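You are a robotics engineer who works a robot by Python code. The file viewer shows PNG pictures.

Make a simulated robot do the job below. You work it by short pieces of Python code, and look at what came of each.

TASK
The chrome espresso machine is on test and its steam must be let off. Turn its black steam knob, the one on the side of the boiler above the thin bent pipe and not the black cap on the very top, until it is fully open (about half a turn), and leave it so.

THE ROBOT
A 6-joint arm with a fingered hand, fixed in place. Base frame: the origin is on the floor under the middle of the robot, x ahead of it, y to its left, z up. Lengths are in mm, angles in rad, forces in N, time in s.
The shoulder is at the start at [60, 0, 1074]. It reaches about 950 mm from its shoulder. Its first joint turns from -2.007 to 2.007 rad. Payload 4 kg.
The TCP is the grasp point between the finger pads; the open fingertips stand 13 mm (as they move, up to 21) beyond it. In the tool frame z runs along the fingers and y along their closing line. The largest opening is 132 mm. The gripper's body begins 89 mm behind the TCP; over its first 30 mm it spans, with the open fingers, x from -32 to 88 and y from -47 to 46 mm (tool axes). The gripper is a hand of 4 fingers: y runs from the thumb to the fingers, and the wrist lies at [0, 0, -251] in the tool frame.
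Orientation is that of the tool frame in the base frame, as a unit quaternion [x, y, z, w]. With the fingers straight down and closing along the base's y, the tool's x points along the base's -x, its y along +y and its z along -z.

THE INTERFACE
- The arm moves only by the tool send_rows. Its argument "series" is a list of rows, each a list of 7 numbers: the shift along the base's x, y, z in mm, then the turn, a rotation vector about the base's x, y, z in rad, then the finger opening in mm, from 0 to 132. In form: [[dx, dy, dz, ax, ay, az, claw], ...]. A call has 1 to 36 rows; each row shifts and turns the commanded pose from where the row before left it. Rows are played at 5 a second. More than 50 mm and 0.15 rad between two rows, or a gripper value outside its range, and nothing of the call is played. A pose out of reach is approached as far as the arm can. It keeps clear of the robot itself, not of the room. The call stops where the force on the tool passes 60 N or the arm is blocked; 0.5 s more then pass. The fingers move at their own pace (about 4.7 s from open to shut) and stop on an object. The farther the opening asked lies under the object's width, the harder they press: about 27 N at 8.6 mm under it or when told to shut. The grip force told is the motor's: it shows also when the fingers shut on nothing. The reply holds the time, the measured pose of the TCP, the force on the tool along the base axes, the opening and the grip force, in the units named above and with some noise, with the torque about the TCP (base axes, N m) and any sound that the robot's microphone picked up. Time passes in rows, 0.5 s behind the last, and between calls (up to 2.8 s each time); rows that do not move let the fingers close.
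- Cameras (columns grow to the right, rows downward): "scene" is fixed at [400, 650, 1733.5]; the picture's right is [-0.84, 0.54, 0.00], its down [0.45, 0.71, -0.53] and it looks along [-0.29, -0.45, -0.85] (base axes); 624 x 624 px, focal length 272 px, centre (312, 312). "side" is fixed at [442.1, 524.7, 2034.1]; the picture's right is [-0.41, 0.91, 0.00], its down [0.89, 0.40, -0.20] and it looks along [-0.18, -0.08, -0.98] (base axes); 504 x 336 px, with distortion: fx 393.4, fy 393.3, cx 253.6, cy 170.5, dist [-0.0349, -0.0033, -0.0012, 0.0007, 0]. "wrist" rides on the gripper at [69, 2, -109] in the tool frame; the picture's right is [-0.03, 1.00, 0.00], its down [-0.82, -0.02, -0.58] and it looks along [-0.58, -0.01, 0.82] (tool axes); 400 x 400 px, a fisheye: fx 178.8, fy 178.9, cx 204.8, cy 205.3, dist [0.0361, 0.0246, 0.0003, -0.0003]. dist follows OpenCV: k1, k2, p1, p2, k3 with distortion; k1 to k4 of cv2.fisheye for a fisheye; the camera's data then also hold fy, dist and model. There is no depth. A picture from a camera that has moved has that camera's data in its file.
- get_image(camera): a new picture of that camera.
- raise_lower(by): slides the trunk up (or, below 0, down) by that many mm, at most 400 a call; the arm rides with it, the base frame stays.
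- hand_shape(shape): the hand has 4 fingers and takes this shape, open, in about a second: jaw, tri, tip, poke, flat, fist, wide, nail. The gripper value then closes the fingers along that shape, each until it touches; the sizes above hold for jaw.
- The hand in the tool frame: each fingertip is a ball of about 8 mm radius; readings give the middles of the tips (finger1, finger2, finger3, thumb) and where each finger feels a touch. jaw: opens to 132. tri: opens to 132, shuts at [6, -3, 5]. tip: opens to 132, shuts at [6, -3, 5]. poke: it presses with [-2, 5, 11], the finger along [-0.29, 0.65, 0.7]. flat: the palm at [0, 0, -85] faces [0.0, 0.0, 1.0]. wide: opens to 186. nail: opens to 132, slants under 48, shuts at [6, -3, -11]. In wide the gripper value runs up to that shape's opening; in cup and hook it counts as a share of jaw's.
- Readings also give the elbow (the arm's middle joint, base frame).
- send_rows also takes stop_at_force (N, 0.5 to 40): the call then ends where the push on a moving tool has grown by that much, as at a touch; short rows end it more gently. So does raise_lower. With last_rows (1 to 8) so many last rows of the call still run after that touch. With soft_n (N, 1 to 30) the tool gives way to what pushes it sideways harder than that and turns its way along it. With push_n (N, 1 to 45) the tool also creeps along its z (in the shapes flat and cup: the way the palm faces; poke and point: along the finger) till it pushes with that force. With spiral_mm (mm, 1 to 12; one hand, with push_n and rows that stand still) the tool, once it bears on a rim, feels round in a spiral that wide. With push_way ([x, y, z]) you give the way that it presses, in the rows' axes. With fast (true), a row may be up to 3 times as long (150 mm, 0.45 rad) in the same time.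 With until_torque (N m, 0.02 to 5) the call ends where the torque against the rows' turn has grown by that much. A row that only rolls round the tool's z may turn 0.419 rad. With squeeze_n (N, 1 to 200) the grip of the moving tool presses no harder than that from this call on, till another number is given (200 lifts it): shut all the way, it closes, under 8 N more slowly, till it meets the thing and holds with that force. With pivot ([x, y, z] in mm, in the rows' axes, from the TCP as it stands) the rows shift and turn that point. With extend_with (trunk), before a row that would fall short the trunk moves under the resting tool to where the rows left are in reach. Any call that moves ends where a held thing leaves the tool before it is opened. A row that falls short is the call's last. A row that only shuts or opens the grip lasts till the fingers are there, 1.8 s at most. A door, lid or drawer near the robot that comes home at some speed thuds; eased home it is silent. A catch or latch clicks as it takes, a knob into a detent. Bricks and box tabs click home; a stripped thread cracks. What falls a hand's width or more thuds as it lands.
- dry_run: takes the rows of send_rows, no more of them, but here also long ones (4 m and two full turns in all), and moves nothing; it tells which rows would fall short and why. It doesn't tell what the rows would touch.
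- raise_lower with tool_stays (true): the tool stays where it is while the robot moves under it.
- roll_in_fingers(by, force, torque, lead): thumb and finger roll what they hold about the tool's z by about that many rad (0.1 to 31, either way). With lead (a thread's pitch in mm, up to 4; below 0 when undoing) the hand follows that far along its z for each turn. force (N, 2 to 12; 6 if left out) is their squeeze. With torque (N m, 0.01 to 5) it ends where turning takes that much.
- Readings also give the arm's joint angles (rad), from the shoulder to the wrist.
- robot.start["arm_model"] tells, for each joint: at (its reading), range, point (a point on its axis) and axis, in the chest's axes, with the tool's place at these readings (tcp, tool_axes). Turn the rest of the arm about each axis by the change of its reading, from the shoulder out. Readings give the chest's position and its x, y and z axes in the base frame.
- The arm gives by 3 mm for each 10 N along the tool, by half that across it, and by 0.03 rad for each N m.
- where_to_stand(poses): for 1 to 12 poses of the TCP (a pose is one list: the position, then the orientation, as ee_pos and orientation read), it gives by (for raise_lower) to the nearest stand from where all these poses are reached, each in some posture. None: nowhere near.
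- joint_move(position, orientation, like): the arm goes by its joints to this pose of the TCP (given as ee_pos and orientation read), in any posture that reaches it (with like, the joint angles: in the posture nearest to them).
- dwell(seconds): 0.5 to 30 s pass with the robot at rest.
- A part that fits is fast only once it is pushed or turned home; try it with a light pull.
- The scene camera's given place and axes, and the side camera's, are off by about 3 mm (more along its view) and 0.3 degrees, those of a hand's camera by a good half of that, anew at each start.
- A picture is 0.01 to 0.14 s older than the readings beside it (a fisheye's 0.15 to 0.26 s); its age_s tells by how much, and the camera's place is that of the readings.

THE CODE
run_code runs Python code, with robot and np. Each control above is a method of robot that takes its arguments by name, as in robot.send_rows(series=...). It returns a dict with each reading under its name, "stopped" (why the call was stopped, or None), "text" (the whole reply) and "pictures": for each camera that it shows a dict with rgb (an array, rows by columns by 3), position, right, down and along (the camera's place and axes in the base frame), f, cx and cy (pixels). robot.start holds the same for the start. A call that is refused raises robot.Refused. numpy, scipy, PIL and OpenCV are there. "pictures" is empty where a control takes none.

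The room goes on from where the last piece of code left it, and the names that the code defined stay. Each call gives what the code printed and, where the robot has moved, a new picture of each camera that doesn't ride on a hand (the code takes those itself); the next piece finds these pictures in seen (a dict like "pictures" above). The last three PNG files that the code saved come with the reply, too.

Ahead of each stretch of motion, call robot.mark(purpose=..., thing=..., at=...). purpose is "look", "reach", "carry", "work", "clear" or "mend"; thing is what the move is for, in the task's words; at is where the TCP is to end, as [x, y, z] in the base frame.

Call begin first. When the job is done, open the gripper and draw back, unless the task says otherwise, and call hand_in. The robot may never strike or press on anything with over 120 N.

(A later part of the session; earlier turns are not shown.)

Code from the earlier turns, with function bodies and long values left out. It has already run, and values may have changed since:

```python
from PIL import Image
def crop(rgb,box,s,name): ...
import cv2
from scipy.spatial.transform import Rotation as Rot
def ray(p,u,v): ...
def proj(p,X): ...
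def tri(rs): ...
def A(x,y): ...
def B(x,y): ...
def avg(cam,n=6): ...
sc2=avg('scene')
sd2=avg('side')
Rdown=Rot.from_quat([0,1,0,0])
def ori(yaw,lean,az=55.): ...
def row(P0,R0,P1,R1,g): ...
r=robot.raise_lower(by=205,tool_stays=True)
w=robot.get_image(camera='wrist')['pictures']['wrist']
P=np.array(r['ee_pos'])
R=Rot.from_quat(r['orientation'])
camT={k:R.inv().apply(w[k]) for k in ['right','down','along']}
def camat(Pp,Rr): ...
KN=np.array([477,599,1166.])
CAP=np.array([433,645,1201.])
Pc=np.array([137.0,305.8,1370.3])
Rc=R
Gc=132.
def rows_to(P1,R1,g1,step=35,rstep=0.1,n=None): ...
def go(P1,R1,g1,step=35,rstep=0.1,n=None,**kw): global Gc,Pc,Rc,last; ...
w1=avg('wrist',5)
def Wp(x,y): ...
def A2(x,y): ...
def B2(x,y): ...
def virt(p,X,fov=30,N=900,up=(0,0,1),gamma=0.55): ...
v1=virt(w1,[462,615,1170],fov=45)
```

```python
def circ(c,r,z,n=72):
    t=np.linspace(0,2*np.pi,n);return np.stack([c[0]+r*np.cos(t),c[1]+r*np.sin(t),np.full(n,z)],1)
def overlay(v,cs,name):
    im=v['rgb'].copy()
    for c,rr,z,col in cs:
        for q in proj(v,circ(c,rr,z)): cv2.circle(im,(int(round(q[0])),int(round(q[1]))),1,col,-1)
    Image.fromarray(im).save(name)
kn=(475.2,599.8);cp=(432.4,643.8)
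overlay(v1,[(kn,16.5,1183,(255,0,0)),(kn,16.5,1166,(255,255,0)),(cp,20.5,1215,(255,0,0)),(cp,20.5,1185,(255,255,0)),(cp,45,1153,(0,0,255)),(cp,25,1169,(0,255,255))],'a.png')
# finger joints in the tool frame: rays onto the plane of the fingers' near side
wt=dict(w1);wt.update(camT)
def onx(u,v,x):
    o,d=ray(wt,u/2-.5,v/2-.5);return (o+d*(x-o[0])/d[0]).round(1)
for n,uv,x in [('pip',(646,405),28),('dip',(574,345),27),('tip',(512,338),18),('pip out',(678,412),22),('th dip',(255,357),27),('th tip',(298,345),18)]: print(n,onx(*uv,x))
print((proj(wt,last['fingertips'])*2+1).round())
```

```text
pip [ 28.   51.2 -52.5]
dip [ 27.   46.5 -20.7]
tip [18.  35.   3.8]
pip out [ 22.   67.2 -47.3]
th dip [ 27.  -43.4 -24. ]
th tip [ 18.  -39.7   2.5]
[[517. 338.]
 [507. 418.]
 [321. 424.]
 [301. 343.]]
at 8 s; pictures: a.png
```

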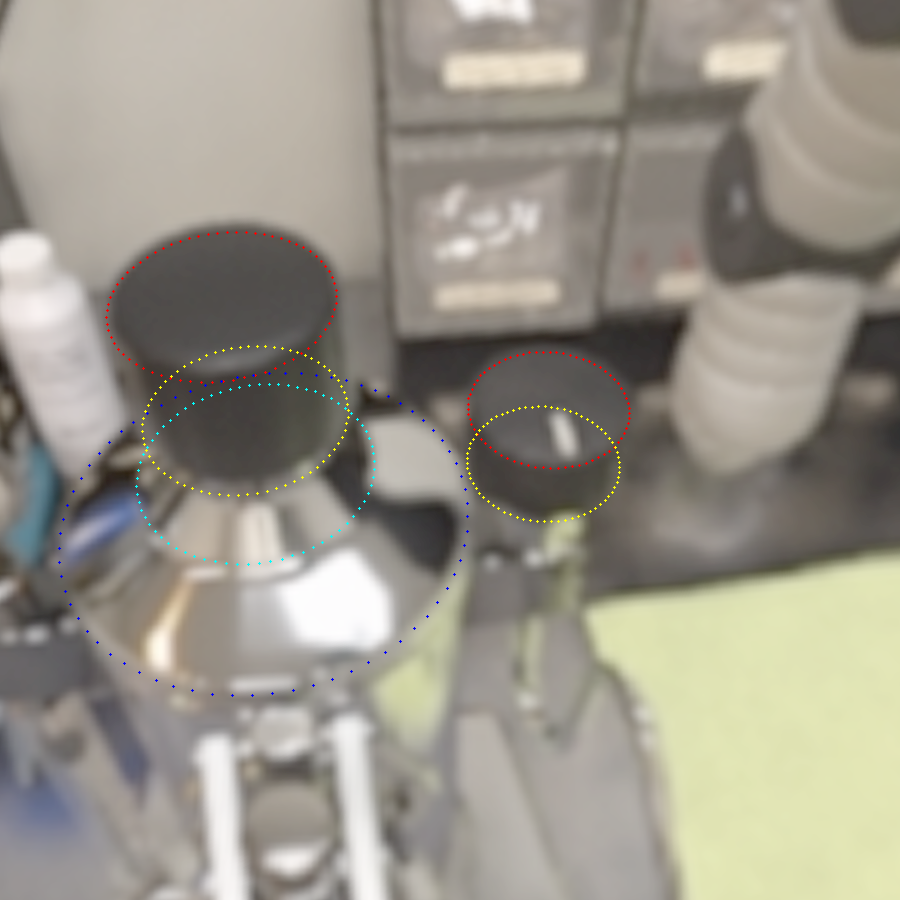

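```python
KN=np.array([475.2,599.8,1175.]);CP=np.array([432.4,643.8]);dz0=0.
SH=np.array([60,0,1278.2])
def fingerpts(g):
    ty=g/2+8
    pip=np.interp(ty,[8,16,24.5,37.5,74],[40,45,50,55,58]);dip=np.interp(ty,[8,16,24.5,37.5,74],[24,31,38,48,70])
    out=[]
    for sx in (1,-1):
        for sy in (1,-1):
            ch=np.array([[18*sx,ty*sy,5,8],[18*sx,dip*sy,-18,10],[18*sx,pip*sy,-48,11.5],[18*sx,35*sy,-89,12]])
            for a,b in zip(ch[:-1],ch[1:]):
                out+= [a+(b-a)*t for t in np.linspace(0,1,8)]
    return np.array(out)
prof=np.array([[0,1217],[21.5,1216],[22,1187],[18,1185],[26,1169],[45,1154],[45,1000]],float)
def clear(Pp,Rr,g):
    F=fingerpts(g);X=Pp+Rr.apply(F[:,:3]);q=np.stack([np.linalg.norm(X[:,:2]-CP,axis=1),X[:,2]-dz0],1)
    d=np.full(len(q),1e9)
    for a,b in zip(prof[:-1],prof[1:]):
        t=np.clip((q-a)@(b-a)/((b-a)@(b-a)),0,1);d=np.minimum(d,np.linalg.norm(q-a-t[:,None]*(b-a),axis=1))
    return (d-F[:,3]).min().round(1)
def pose(azy,al,be,px=18,up=0):
    # azy: azimuth of tool +y; al: tilt of the closing line; be: pivot about it
    Rr=Rot.from_euler('z',azy-90,degrees=True)*Rot.from_euler('x',al,degrees=True)*Rot.from_euler('y',be,degrees=True)*Rdown
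    return KN-Rr.apply([px,0,5+up]),Rr
def reach(Pp,Rr): return np.linalg.norm(Pp+Rr.apply([0,0,-251])-SH).round(1)
for px,g in [(18,33),(0,17)]:
  print('px',px)
  for azy in range(-25,116,10):
    be=min([b for b in np.arange(-40,40,.5) if reach(*pose(azy,13.5,b,px))<=686],key=abs)
    p=pose(azy,13.5,be,px);print(azy,be,reach(*p),clear(*p,g),clear(*p,g+16))
```

```text
px 18
-25 7.5 685.6 -5.2 -6.0
-15 5.5 685.9 2.5 -1.9
-5 4.0 685.1 4.6 1.1
5 2.5 685.1 7.0 4.5
15 1.0 685.4 9.5 7.9
25 0.0 684.7 12.1 11.4
35 0.0 682.9 15.0 15.6
45 0.0 683.2 18.1 19.9
55 0.0 685.5 21.2 24.1
65 -4.5 685.9 20.7 22.6
75 -6.0 686.0 17.1 17.7
85 -7.5 685.7 10.5 10.2
95 -9.0 685.3 4.3 3.1
105 -10.5 684.9 -0.8 -3.2
115 -12.0 684.9 -4.0 -7.9
px 0
-25 11.5 685.7 -9.7 -10.5
-15 9.5 686.0 -11.1 -10.8
-5 8.0 685.2 -5.2 -6.2
5 6.5 685.1 0.5 -1.9
15 5.0 685.5 2.4 -0.3
25 3.5 685.9 3.3 1.9
35 2.5 685.3 4.9 4.5
45 0.5 686.0 6.5 7.2
55 0.0 685.4 8.8 10.3
65 -0.5 685.9 7.5 8.7
75 -2.0 686.0 1.7 1.7
85 -3.5 685.7 -3.1 -4.5
95 -5.0 685.2 -5.9 -8.9
105 -6.5 684.8 -5.8 -10.1
115 -8.0 684.8 -2.7 -8.0
at 8 s; pictures: none, as the robot has not moved
```

```python
for azy in range(-55,146,10):
    s=''
    for be in ([0,10,15,20,30,40,50] if azy<50 else [0,-10,-15,-20,-30,-40,-50]):
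        p=pose(azy,13.5,be);s+=f'| {be:3d}: {reach(*p):.0f} {clear(*p,33):5.1f} {clear(*p,50):5.1f} '
    print(f'{azy:4d}',s)
```

```text
-55 |   0: 750  -9.8  -9.1 |  10: 709  -8.6  -8.9 |  15: 689  -9.2  -9.9 |  20: 668 -10.5 -11.1 |  30: 628 -10.0  -9.6 |  40: 591 -11.0 -11.0 |  50: 559 -10.6 -10.8 
 -45 |   0: 740  -9.4  -8.7 |  10: 696  -9.1  -8.5 |  15: 674  -8.7  -9.4 |  20: 653 -10.0 -10.6 |  30: 611 -10.1 -10.6 |  40: 572  -6.4  -9.4 |  50: 538  -5.7  -9.3 
 -35 |   0: 729  -9.9  -9.4 |  10: 684 -10.7 -11.0 |  15: 662  -9.4 -10.5 |  20: 640  -6.5  -9.2 |  30: 597  -2.3  -6.6 |  40: 558  -0.2  -6.6 |  50: 525  -0.2  -6.6 
 -25 |   0: 719 -11.1 -10.8 |  10: 674  -3.5  -4.8 |  15: 652  -0.7  -4.8 |  20: 631   0.9  -4.8 |  30: 589   0.9  -4.8 |  40: 552   0.9  -4.8 |  50: 521   0.9  -4.8 
 -15 |   0: 709  -1.2  -2.2 |  10: 667   2.6  -2.2 |  15: 646   2.6  -2.2 |  20: 626   2.6  -2.2 |  30: 587   2.6  -2.2 |  40: 553   2.6  -2.2 |  50: 525   2.6  -2.2 
  -5 |   0: 701   4.6   1.0 |  10: 662   4.6   1.0 |  15: 643   4.6   1.0 |  20: 624   4.6   1.0 |  30: 590   4.6   1.0 |  40: 561   4.6   1.0 |  50: 538   4.6   1.0 
   5 |   0: 694   7.0   4.3 |  10: 659   7.0   4.3 |  15: 643   7.0   4.3 |  20: 627   7.0   4.3 |  30: 599   7.0   4.3 |  40: 576   7.0   4.3 |  50: 559   7.0   4.3 
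  15 |   0: 688   9.5   7.8 |  10: 660   9.5   7.8 |  15: 646   9.5   7.8 |  20: 634   9.5   7.8 |  30: 612   9.5   7.8 |  40: 596   9.5   7.8 |  50: 586   9.5   7.8 
  25 |   0: 685  12.1  11.4 |  10: 663  12.1  11.4 |  15: 654  12.1  11.4 |  20: 645  12.1  11.4 |  30: 631  12.1  11.4 |  40: 621  12.1  11.4 |  50: 617  12.1  11.4 
  35 |   0: 683  15.0  15.6 |  10: 669  15.0  15.6 |  15: 663  15.0  15.6 |  20: 659  15.0  15.6 |  30: 652  15.0  15.6 |  40: 650  15.0  15.6 |  50: 652  15.0  15.6 
  45 |   0: 683  18.1  20.0 |  10: 678  18.1  20.0 |  15: 676  18.1  20.0 |  20: 675  18.1  20.0 |  30: 676  18.1  20.0 |  40: 681  18.1  20.0 |  50: 688  18.1  20.0 
  55 |   0: 686  21.2  24.3 | -10: 686  21.2  24.3 | -15: 688  21.2  24.3 | -20: 690  20.3  22.6 | -30: 696  14.0  16.1 | -40: 705   6.7   8.6 | -50: 717  -0.7   0.7 
  65 |   0: 690  20.7  22.8 | -10: 682  20.6  22.1 | -15: 679  17.3  18.9 | -20: 678  14.0  15.7 | -30: 676   7.0   9.0 | -40: 678   0.1   2.3 | -50: 684  -6.2  -3.9 
  75 |   0: 696  18.1  19.3 | -10: 680  14.6  15.3 | -15: 673  11.3  12.2 | -20: 667   7.8   8.8 | -30: 658   0.8   2.1 | -40: 653  -6.6  -5.0 | -50: 652 -10.8 -10.8 
  85 |   0: 703  15.1  14.6 | -10: 680   8.9   8.7 | -15: 670   5.8   5.6 | -20: 660   2.3   2.4 | -30: 642  -4.6  -4.3 | -40: 630 -10.3 -10.4 | -50: 622 -11.1 -10.2 
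  95 |   0: 712   9.5   8.0 | -10: 682   3.7   2.5 | -15: 668   0.7  -0.6 | -20: 655  -2.2  -3.6 | -30: 630  -7.6  -9.7 | -40: 610 -10.0 -10.7 | -50: 595 -11.2 -10.5 
 105 |   0: 722   4.4   1.7 | -10: 687  -0.6  -3.2 | -15: 670  -3.1  -5.5 | -20: 653  -5.5  -7.8 | -30: 622  -9.8 -10.3 | -40: 594 -10.1 -10.8 | -50: 573 -10.8 -10.1 
 115 |   0: 732   0.2  -3.8 | -10: 693  -3.3  -7.5 | -15: 673  -5.0  -9.2 | -20: 654  -6.5 -10.2 | -30: 617  -8.8 -10.3 | -40: 584 -10.1 -10.6 | -50: 557  -9.7 -10.1 
 125 |   0: 743  -2.6  -7.5 | -10: 700  -4.1  -9.4 | -15: 679  -4.7  -9.9 | -20: 658  -5.2 -10.1 | -30: 618  -5.0  -9.9 | -40: 580  -4.1  -9.8 | -50: 547  -3.6  -9.6 
 135 |   0: 753  -3.5  -8.8 | -10: 710  -2.9  -8.2 | -15: 688  -2.4  -7.5 | -20: 665  -1.7  -7.0 | -30: 622  -0.1  -5.8 | -40: 581   0.8  -4.6 | -50: 545   1.6  -4.0 
 145 |   0: 764  -2.2  -7.1 | -10: 720   0.2  -4.5 | -15: 697   1.5  -3.4 | -20: 675   2.6  -2.3 | -30: 631   2.6  -2.0 | -40: 589   3.6  -1.1 | -50: 551   5.1   0.1
at 8 s; pictures: none, as the robot has not moved
```

```python
from scipy.spatial.transform import Slerp
P1,R1=pose(-2,13.5,8,up=34)
print(P1,reach(P1,R1))
sl=Slerp([0,1],Rot.concatenate([Rc,R1]))
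cl=[clear(Pc+(P1-Pc)*t,sl(t),Gc+(46-Gc)*t) for t in np.linspace(0,1,11)];print(cl)
if min(cl)>8:
    go(P1,R1,46,n=9)
    w2=avg('wrist',5)
    crop(w2['rgb'],(0,0,400,400),2,'c.png')
    v2=virt(w2,[462,612,1180],fov=60,up=(-0.7,0.7,0))
    overlay(v2,[(kn,16.5,1183,(255,0,0)),(kn,16.5,1167,(255,255,0)),(cp,20.5,1216,(255,0,0)),(cp,45,1154,(0,0,255)),(cp,26,1169,(0,255,255))],'a.png')
```

```text
[ 465.96267428  576.85582487 1210.11746918] 668.0
[np.float64(75.4), np.float64(69.5), np.float64(64.3), np.float64(59.9), np.float64(56.3), np.float64(53.5), np.float64(51.6), np.float64(46.7), np.float64(36.4), np.float64(26.7), np.float64(17.8)]
None time: 9.8
ee_pos: [464.6, 577.2, 1211.4]
orientation: [0.707, 0.694, 0.131, 0.037]
contact_force: [0.1, -0.2, 0.0]
torque: [0.02, 0.03, -0.01]
grip_width: 45.8
finger_force: 0.1
shape: tip
fingertips: [[17.4, 30.7, 6.1], [-18.1, 31.0, 5.7], [-18.1, -31.0, 6.4], [18.0, -30.9, 4.8]]
joint angles: [-1.004, 0.97, 0.0, 0.773, -0.138, 1.162, 1.065]
elbow: [243.9, 287.3, 1469.2]
joints allow a turn about the tool's z of: [1.92, -4.014]
trunk travel left (down, up): [-986.0, 4.0]
chest position: [-0.3, 0.4, 1278.1]
chest axes: [[1.0, 0.0, 0.0001], [0.0, 1.0, 0.0], [-0.0001, 0.0, 1.0]]
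at 10 s; pictures: scene, side, c.png, a.png
```

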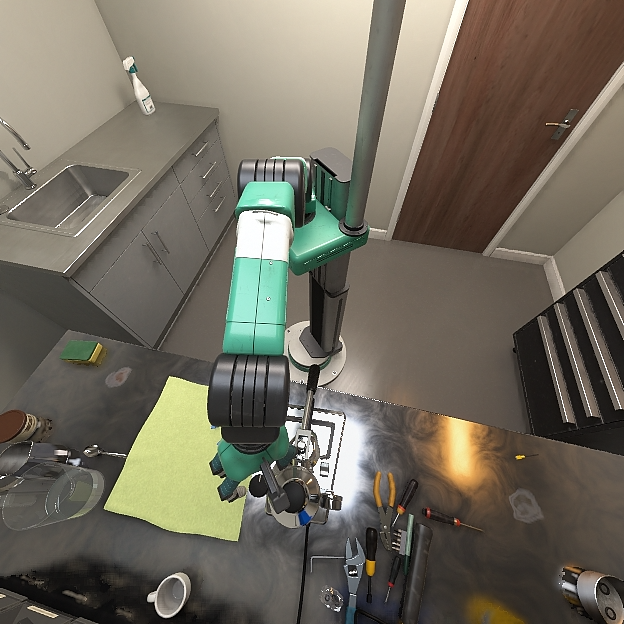

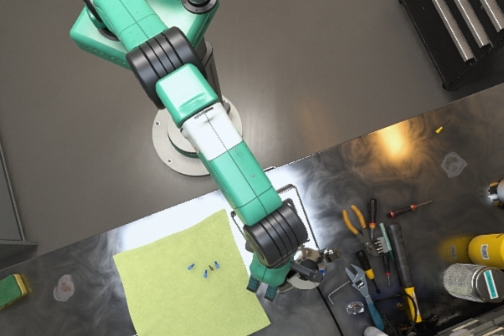

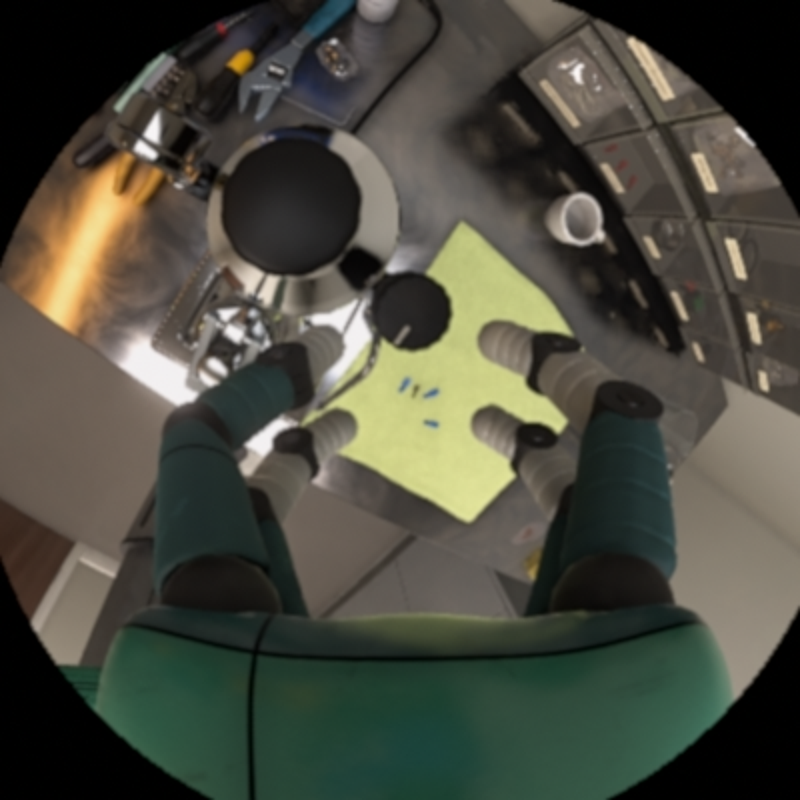

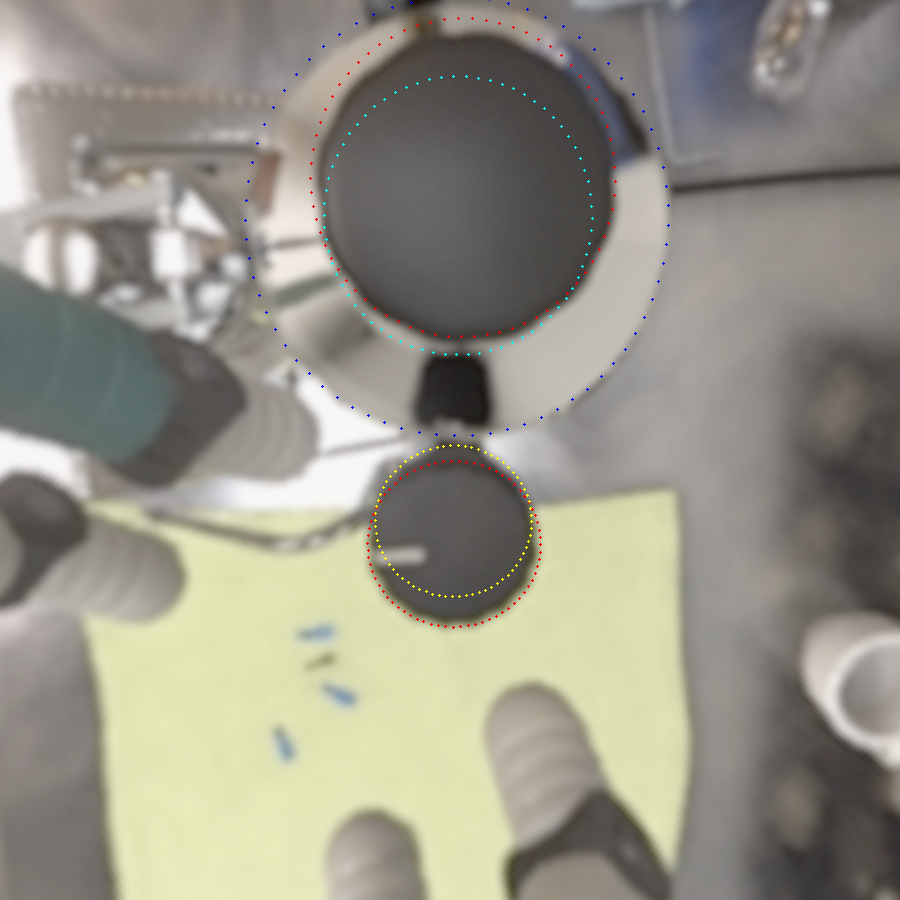

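```python
print('knob',tri([ray(v1,549,405),ray(v2,454,543)]))
print('mark',tri([ray(v1,564,434),ray(v2,402,555)]))
print('cap',tri([ray(v1,224,298),ray(v2,466,187)]))
Pm=np.array(last['ee_pos']);Rm=Rot.from_quat(last['orientation'])
print({k:Rm.inv().apply(w2[k]).round(4) for k in ['right','down','along']},Rm.inv().apply(w2['position']-Pm))
def tipsview(w,res,name,cs=[],fov=50):
    Pm=np.array(res['ee_pos']);Rm=Rot.from_quat(res['orientation'])
    v=virt(w,Pm+Rm.apply([10,0,5]),fov=fov,up=Rm.apply([1,0,0]),gamma=0.7)
    for t in res['fingertips']:
        X=Pm+Rm.apply(t);d=X-v['position'];d/=np.linalg.norm(d);a=np.cross(d,[0,0,1]);a/=np.linalg.norm(a);b=np.cross(d,a)
        for th in np.linspace(0,6.28,30):
            q=proj(v,X+8*(np.cos(th)*a+np.sin(th)*b))[0];cv2.circle(v['rgb'],(int(q[0]),int(q[1])),1,(0,0,255),-1)
    overlay(v,cs,name);return v
tv=tipsview(w2,last,'a.png',[(kn,16.3,1183,(255,0,0))])
```

```text
knob (array([ 475.1,  600. , 1183.3]), [np.float64(0.4), np.float64(0.4)])
mark (array([ 469.3,  591.9, 1185.2]), [np.float64(0.2), np.float64(0.2)])
cap (array([ 433. ,  643.8, 1215.4]), [np.float64(0.1), np.float64(0.1)])
{'right': array([-0.0278,  0.9996,  0.0036]), 'down': array([-0.817 , -0.0207, -0.5762]), 'along': array([-0.576 , -0.0189,  0.8174])} [  68.58986765    3.11870622 -108.61235531]
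at 10 s; pictures: a.png
```

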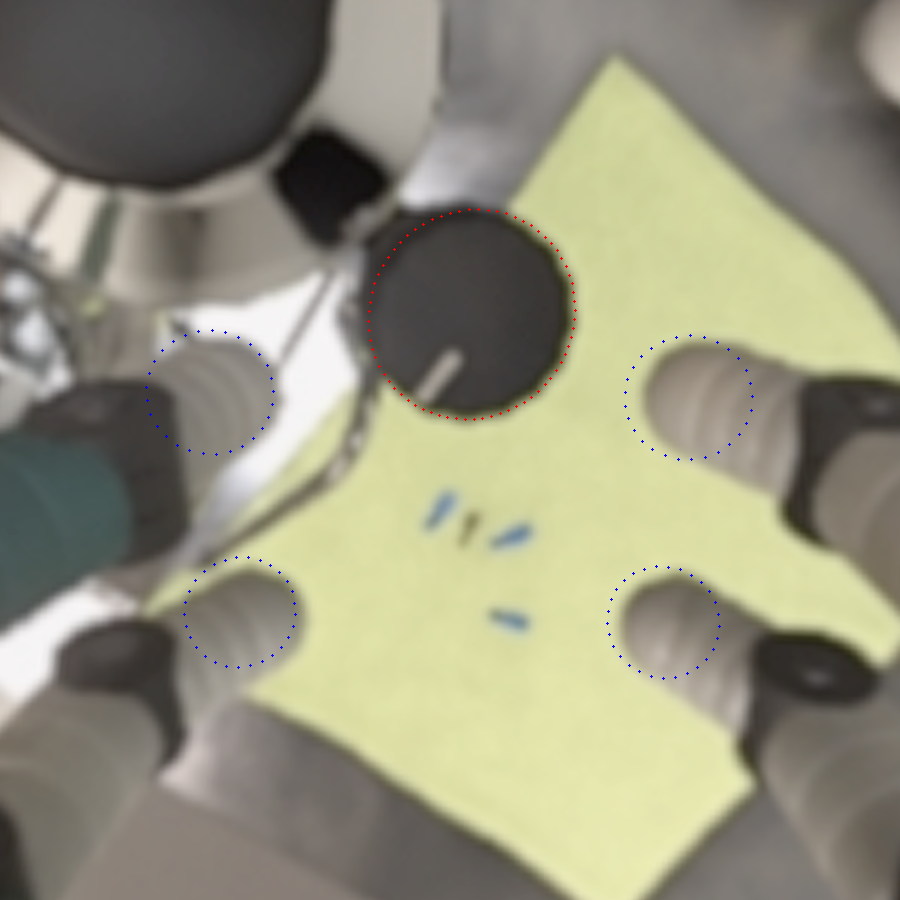

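```python
KN=np.array([475.2,600.0,1175.5]);kn=KN[:2]
P1,R1=pose(-2,13.5,8)
go(P1,R1,42,n=5,stop_at_force=6)
print(P1)
w3=avg('wrist',4)
tv=tipsview(w3,last,'a.png',[(kn,16,1183.3,(255,0,0)),(kn,16,1167.3,(255,255,0))])
crop(w3['rgb'],(0,0,400,400),2,'c.png')
```

```text
None time: 11.7
ee_pos: [475.2, 579.8, 1179.8]
orientation: [0.707, 0.694, 0.131, 0.035]
contact_force: [0.0, 0.1, 0.2]
torque: [0.02, 0.0, -0.03]
grip_width: 41.9
finger_force: 0.0
shape: tip
fingertips: [[18.1, 29.1, 6.2], [-18.2, 28.6, 5.6], [-18.1, -29.1, 5.8], [18.6, -29.6, 4.7]]
joint angles: [-0.995, 1.018, 0.0, 0.773, -0.14, 1.112, 1.059]
elbow: [251.0, 292.9, 1451.4]
joints allow a turn about the tool's z of: [1.92, -4.014]
trunk travel left (down, up): [-986.0, 4.0]
chest position: [-0.3, 0.3, 1278.0]
chest axes: [[1.0, 0.0, 0.0001], [0.0, 1.0, 0.0001], [-0.0001, -0.0001, 1.0]]
[ 473.98292531  581.51052126 1177.87863515]
at 12 s; pictures: scene, side, a.png, c.png
```

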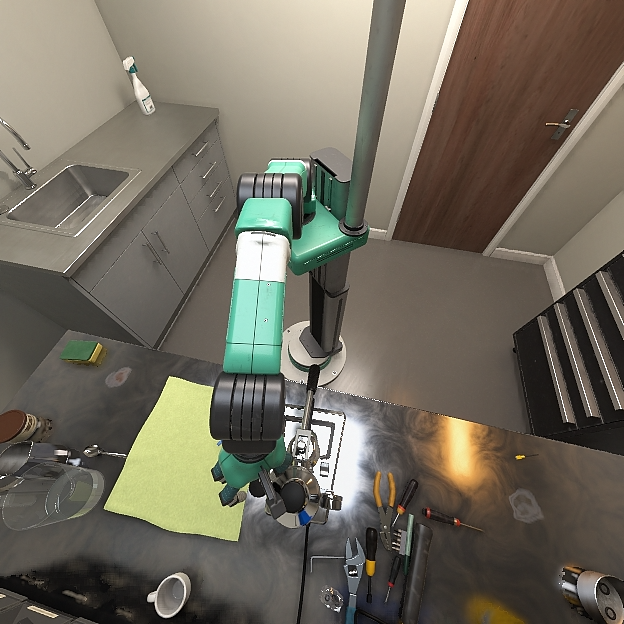

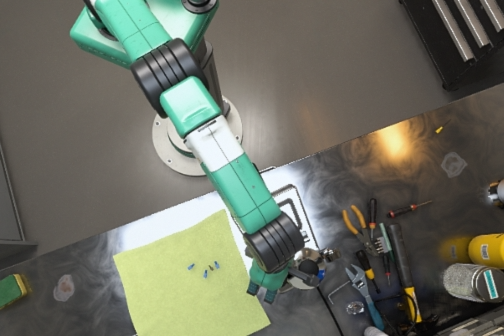

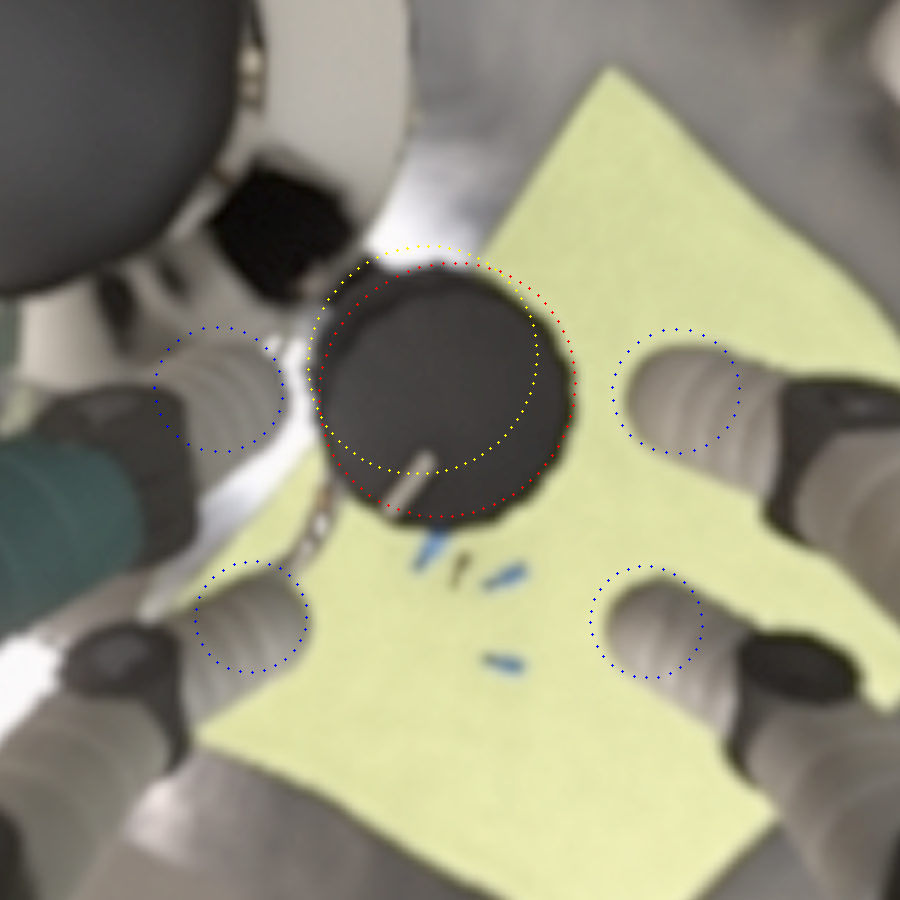

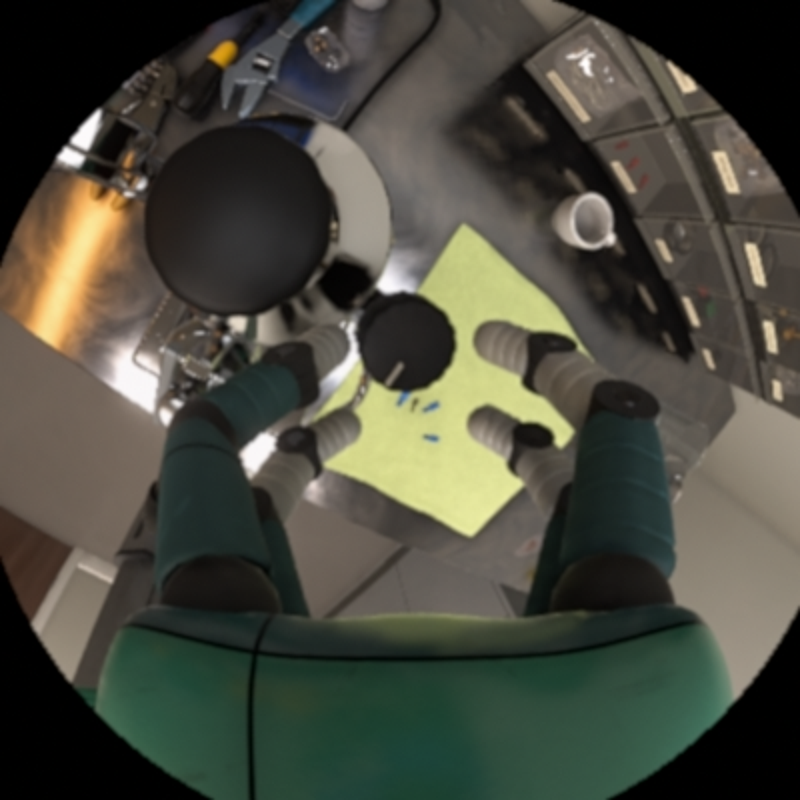

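```python
rows=[[-1.6,1.6,-1.0,0,0,0,38],[0,0,0,0,0,0,24],[0,0,0,0,0,0,24],[0,0,0,0,0,0,24]]
last=robot.send_rows(series=rows,squeeze_n=20);print(last['stopped'],last['text']);Gc=24
w4=avg('wrist',4)
tv=tipsview(w4,last,'a.png',[(kn,16,1183.3,(255,0,0)),(kn,16,1167.3,(255,255,0))])
crop(w4['rgb'],(0,0,400,400),2,'c.png')
```

```text
None time: 13.5
ee_pos: [472.7, 581.1, 1178.8]
orientation: [0.706, 0.695, 0.131, 0.033]
contact_force: [-0.6, 0.9, 0.9]
mean force: [0.13, 0.16, 0.14]
torque: [0.02, 0.05, 0.03]
grip_width: 25.9
finger_force: 7.1
shape: tip
fingertips: [[18.2, 23.0, 5.0], [-18.3, 7.3, 1.2], [-18.2, -7.5, 1.2], [19.0, -23.1, 4.9]]
touch: [[17.5, 18.0, 4.1], -, -, [17.5, -18.0, 5.0]]
joint angles: [-0.997, 1.019, 0.0, 0.773, -0.138, 1.112, 1.061]
elbow: [249.0, 293.5, 1448.3]
joints allow a turn about the tool's z of: [1.92, -4.014]
trunk travel left (down, up): [-986.0, 4.0]
chest position: [-0.2, 0.4, 1278.1]
chest axes: [[1.0, 0.0, 0.0], [0.0, 1.0, 0.0], [0.0, 0.0, 1.0]]
at 13 s; pictures: scene, side, a.png, c.png
```

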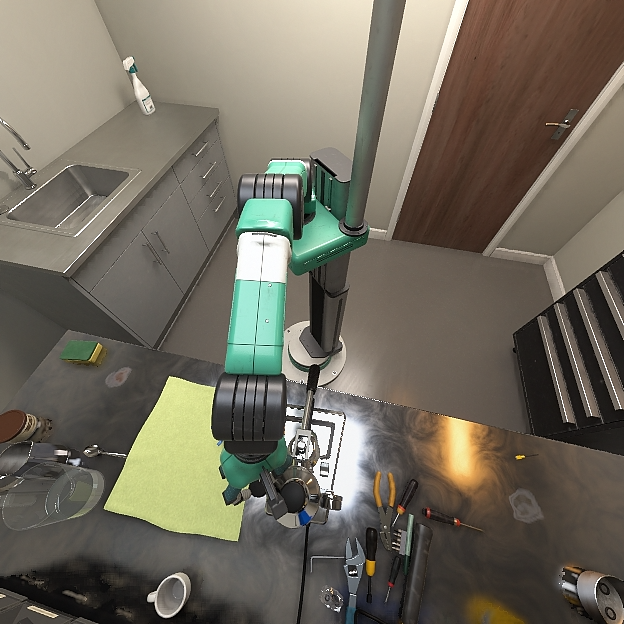

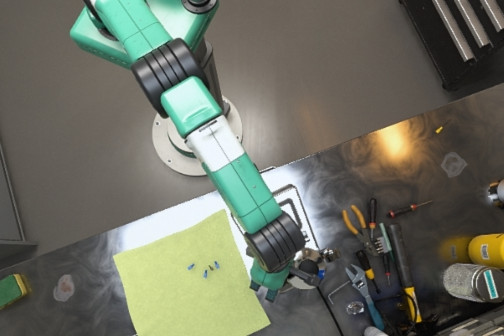

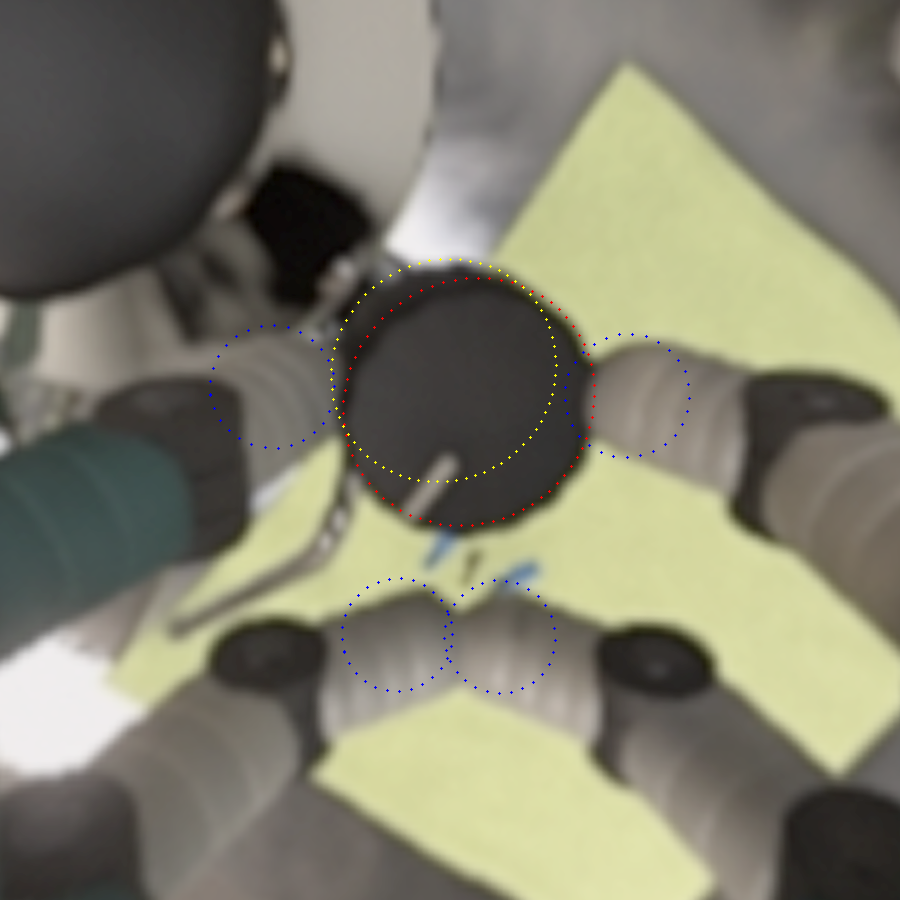

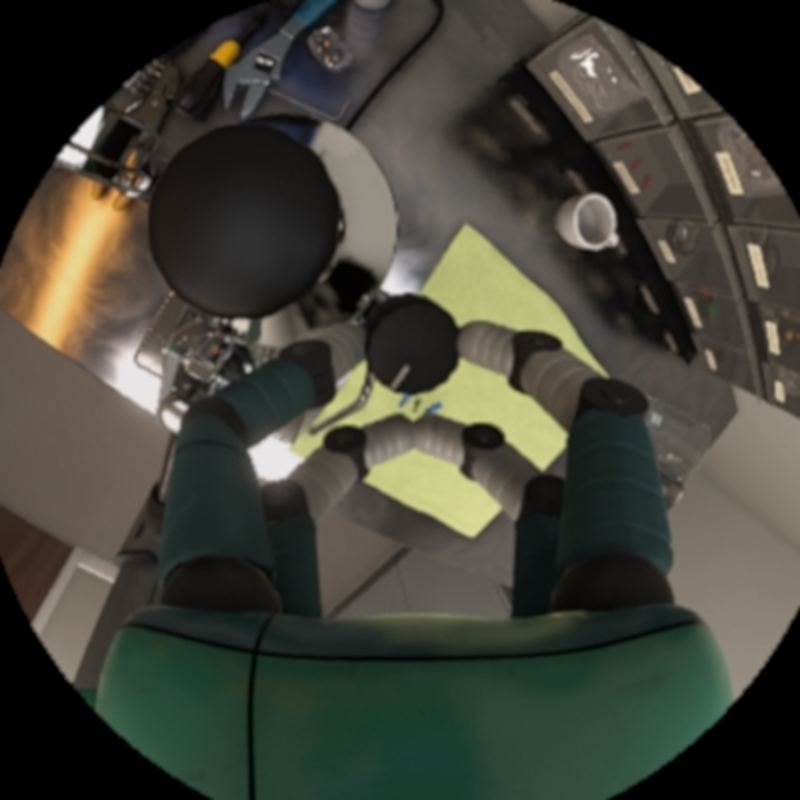

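```python
def be_of(az): return np.interp(az,[-2,92],[8,-9])
def arc(a0,a1,g,dstep=5):
    n=int(np.ceil(abs(a1-a0)/dstep));az=np.linspace(a0,a1,n+1);ps=[pose(a,13.5,be_of(a)) for a in az]
    return [list(map(float,row(p[0],p[1],q[0],q[1],g))) for p,q in zip(ps[:-1],ps[1:])]
def azy(res):
    y=Rot.from_quat(res['orientation']).apply([0,1,0]);return np.degrees(np.arctan2(y[1],y[0]))
def topview(w,name=None,z=1183.5,half=50,s=8,c=None):
    c=KN if c is None else c
    N=2*half*s;u,v=np.meshgrid(np.arange(N),np.arange(N))
    X=np.stack([c[0]+(u-N/2)/s,c[1]-(v-N/2)/s,np.full(u.shape,z)],-1).reshape(-1,3)
    m=proj(w,X).reshape(N,N,2).astype(np.float32);im=cv2.remap(w['rgb'],m[...,0],m[...,1],cv2.INTER_CUBIC)
    g=im.mean(2);rr=np.hypot(u-N/2,v-N/2)/s;msk=rr<12
    wgt=np.clip(g-np.median(g[msk])-25,0,None)*msk
    mx=(wgt*(u-N/2)).sum()/wgt.sum()/s;my=-(wgt*(v-N/2)).sum()/wgt.sum()/s
    im=(255*(im/255.)**.7).astype(np.uint8);cv2.circle(im,(N//2,N//2),16*s,(255,0,0),1)
    if name: Image.fromarray(im).save(name)
    return round(np.degrees(np.arctan2(my,mx))%360,1)
print('mark before',topview(w2),topview(w3),topview(w4,'b.png'))
robot.mark(purpose="work",thing="black steam knob",at=[float(x) for x in pose(91,13.5,be_of(91))[0].round()])
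rows=[[0,0,0,0,0,0,15]]+arc(-2,28,15)
print(robot.dry_run(series=[[0,0,0,0,0,0,15]]+arc(-2,91,15))['text'])
last=robot.send_rows(series=rows,until_torque=0.4,stop_at_force=10);print(last['stopped'],last['text'],azy(last))
w5=avg('wrist',4);print('mark',topview(w5,'a.png'))
crop(w5['rgb'],(0,0,400,400),2,'c.png')
```

```text
mark before 237.0 245.2 242.3
every row is in reach
fingertips at the last pose, as now bent (base frame): [[474.0, 623.0, 1182.0], [509.0, 606.0, 1187.0], [509.0, 592.0, 1184.0], [473.0, 578.0, 1171.0]]
None time: 15.3
ee_pos: [481.6, 583.7, 1181.0]
orientation: [0.511, 0.852, 0.11, 0.038]
contact_force: [-0.1, -2.1, 0.7]
torque: [0.01, 0.13, -0.06]
grip_width: 25.2
finger_force: 20.0
shape: tip
fingertips: [[18.7, 22.2, 4.3], [-17.9, 4.7, -0.1], [-18.1, -4.9, -0.5], [19.0, -23.0, 6.0]]
touch: [[18.2, 17.7, 3.7], -, -, [18.0, -18.2, 6.7]]
joint angles: [-0.967, 1.079, 0.0, 0.632, -0.065, 1.208, 0.492]
elbow: [265.0, 298.6, 1427.9]
joints allow a turn about the tool's z of: [2.443, -3.491]
trunk travel left (down, up): [-986.0, 4.0]
chest position: [-0.0, 0.2, 1278.0]
chest axes: [[1.0, 0.0, -0.0001], [0.0, 1.0, 0.0002], [0.0001, -0.0002, 1.0]] 27.771061221764953
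mark 271.7
at 15 s; pictures: scene, side, b.png, a.png, c.png
```

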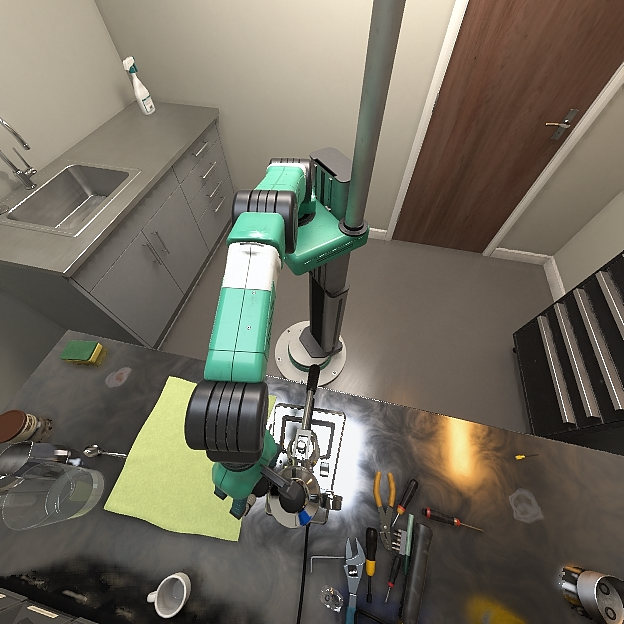

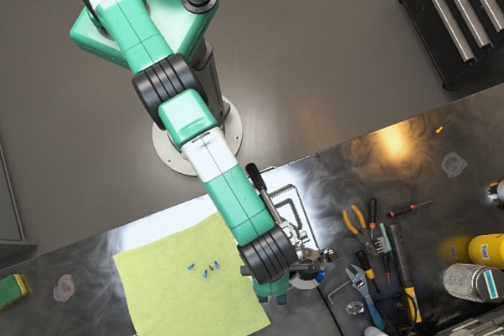

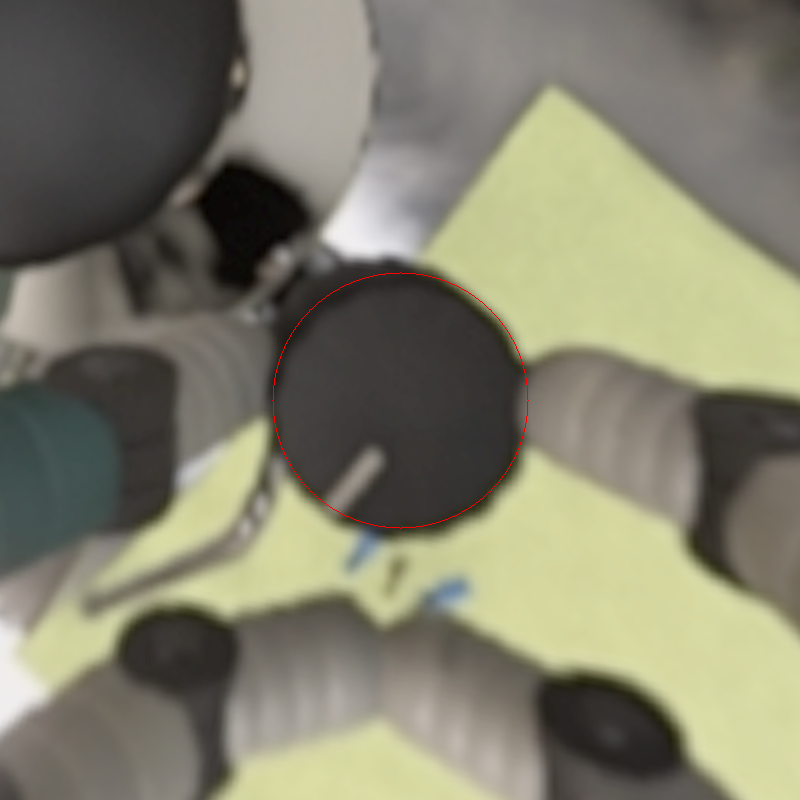

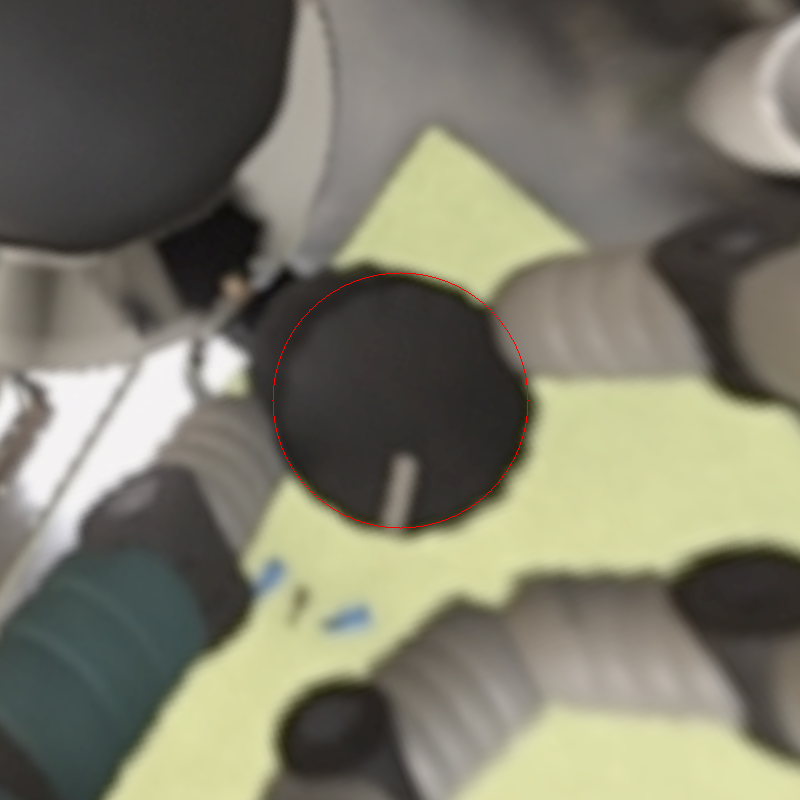

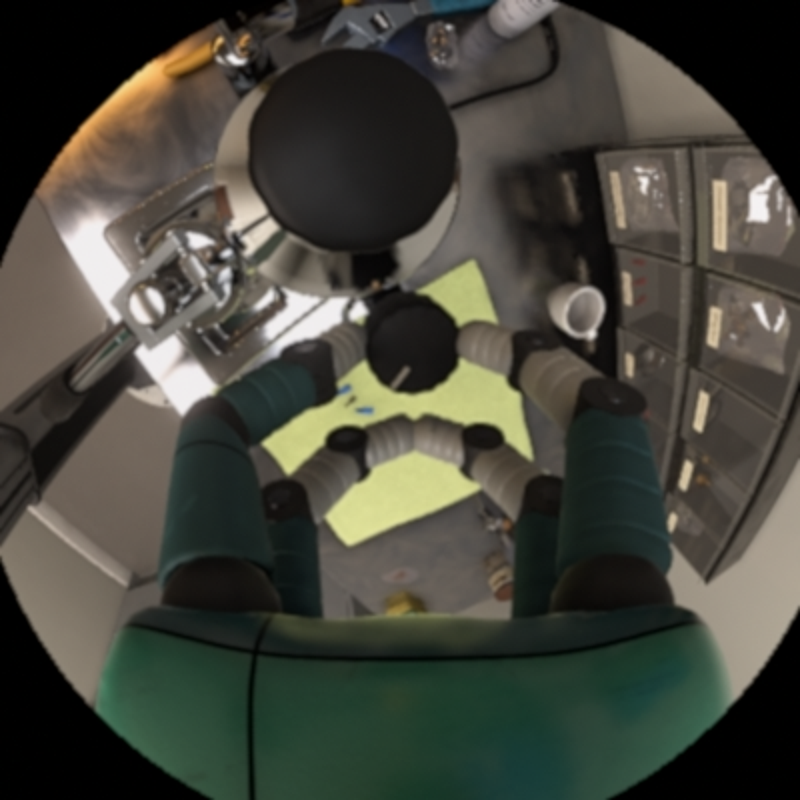

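```python
last=robot.send_rows(series=arc(28,92,15,6),until_torque=0.35,stop_at_force=9);print(last['stopped'],last['text'],azy(last))
w6=avg('wrist',4);print('mark',topview(w6,'a.png'))
crop(w6['rgb'],(0,0,400,400),2,'c.png')
print(clear(np.array(last['ee_pos']),Rot.from_quat(last['orientation']),31))
```

```text
None time: 18.1
ee_pos: [488.9, 597.9, 1183.6]
orientation: [-0.008, 0.991, 0.116, 0.072]
contact_force: [-0.4, -2.5, 0.5]
torque: [-0.21, 0.13, -0.04]
grip_width: 24.8
finger_force: 20.7
shape: tip
fingertips: [[18.7, 22.2, 4.3], [-17.9, 4.7, -0.1], [-18.1, -4.9, -0.5], [19.0, -23.0, 6.0]]
touch: [[18.7, 16.4, 4.6], -, -, [18.1, -17.3, 5.4]]
joint angles: [-0.941, 1.119, 0.0, 0.541, 0.023, 1.21, -0.651]
elbow: [276.6, 298.8, 1416.5]
joints allow a turn about the tool's z of: [3.665, -2.269]
trunk travel left (down, up): [-986.0, 4.0]
chest position: [-0.4, -0.1, 1278.0]
chest axes: [[1.0, 0.0, 0.0002], [0.0, 1.0, 0.0004], [-0.0002, -0.0004, 1.0]] 91.9151377003737
mark 321.1
3.6
at 18 s; pictures: scene, side, a.png, c.png
```

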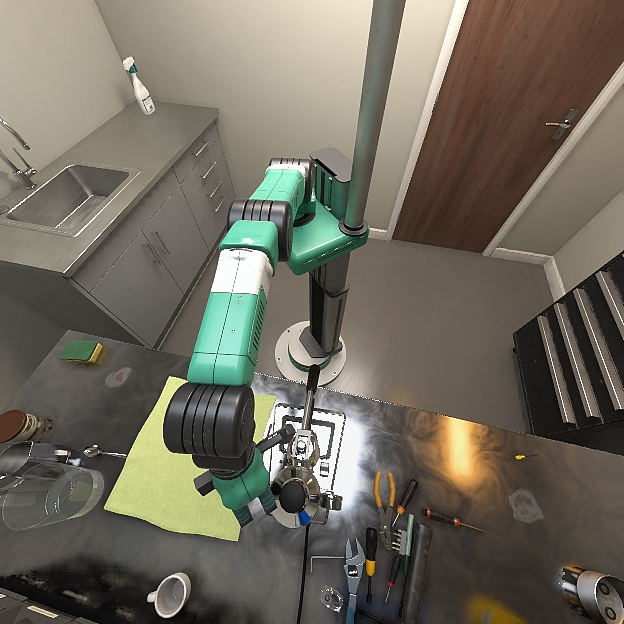

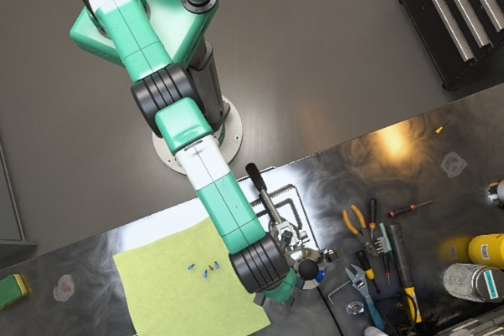

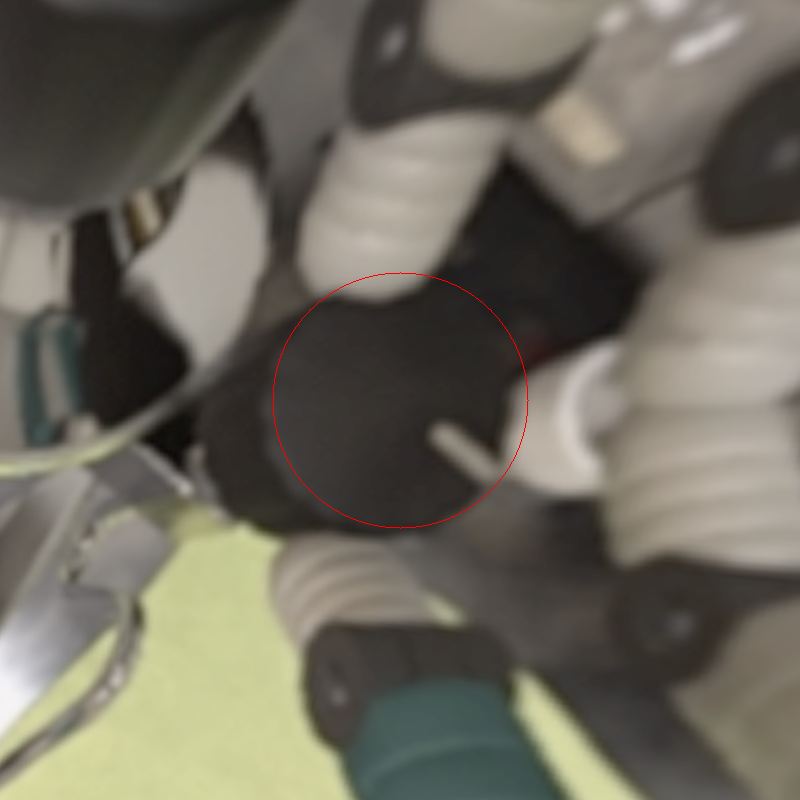

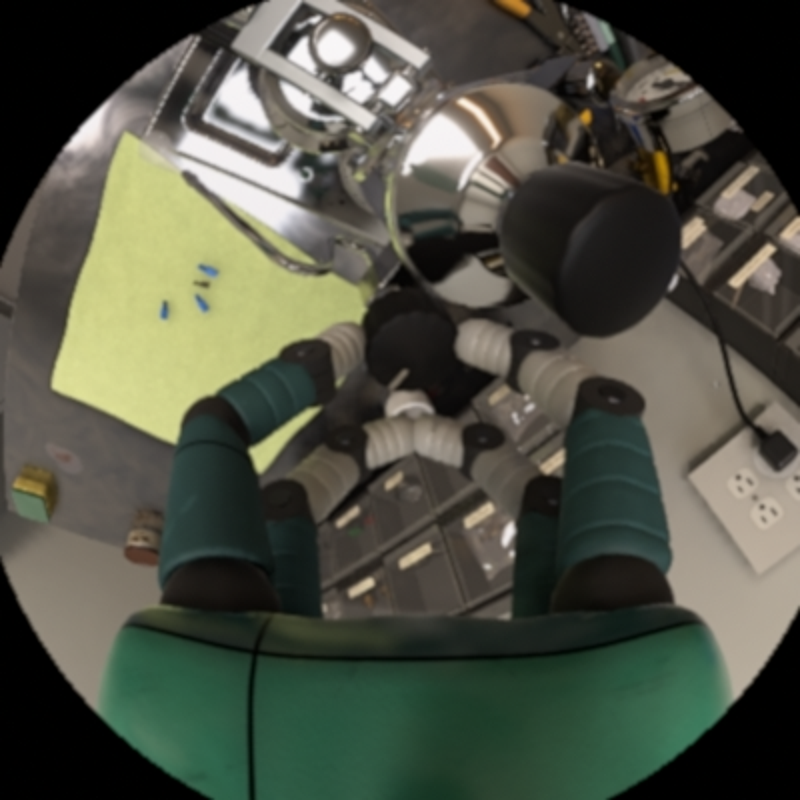

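```python
robot.mark(purpose="reach",thing="black steam knob",at=[float(x) for x in pose(-6,13.5,8)[0].round()])
last=robot.send_rows(series=[[0,0,0,0,0,0,42]]);print(last['stopped'],last['fingertips'],last.get('touch'),last['contact_force'])
ft=np.array(last['fingertips'])
if not last['stopped'] and ft[0,1]>26.5 and ft[3,1]<-26.5:
    last=robot.send_rows(series=arc(92,-6,42,8),stop_at_force=6);print(last['stopped'],last['text'],azy(last))
w7=avg('wrist',4);print('mark',topview(w7,'a.png'))
tv=tipsview(w7,last,'b.png',[(kn,16,1183.3,(255,0,0)),(kn,16,1167.3,(255,255,0))])
```

```text
None [[18.0, 29.1, 6.6], [-17.5, 27.7, 5.4], [-18.2, -28.4, 4.7], [18.9, -30.0, 5.1]] None [-0.5, 0.4, -1.5]
None time: 22.6
ee_pos: [469.6, 582.1, 1178.1]
orientation: [0.732, 0.668, 0.129, 0.039]
contact_force: [0.3, -0.2, -1.6]
torque: [0.0, 0.0, 0.01]
grip_width: 42.3
finger_force: 0.1
shape: tip
fingertips: [[18.0, 29.1, 6.6], [-17.5, 29.4, 5.1], [-17.8, -28.1, 4.9], [18.9, -30.0, 5.1]]
joint angles: [-1.007, 1.026, 0.0, 0.761, -0.159, 1.126, 1.152]
elbow: [248.9, 299.2, 1449.7]
joints allow a turn about the tool's z of: [1.745, -4.014]
trunk travel left (down, up): [-986.0, 4.0]
chest position: [-0.2, 0.1, 1278.0]
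chest axes: [[1.0, 0.0, 0.0], [0.0, 1.0, 0.0002], [0.0, -0.0002, 1.0]] -6.175045839031054
mark 313.6
at 23 s; pictures: scene, side, a.png, b.png
```

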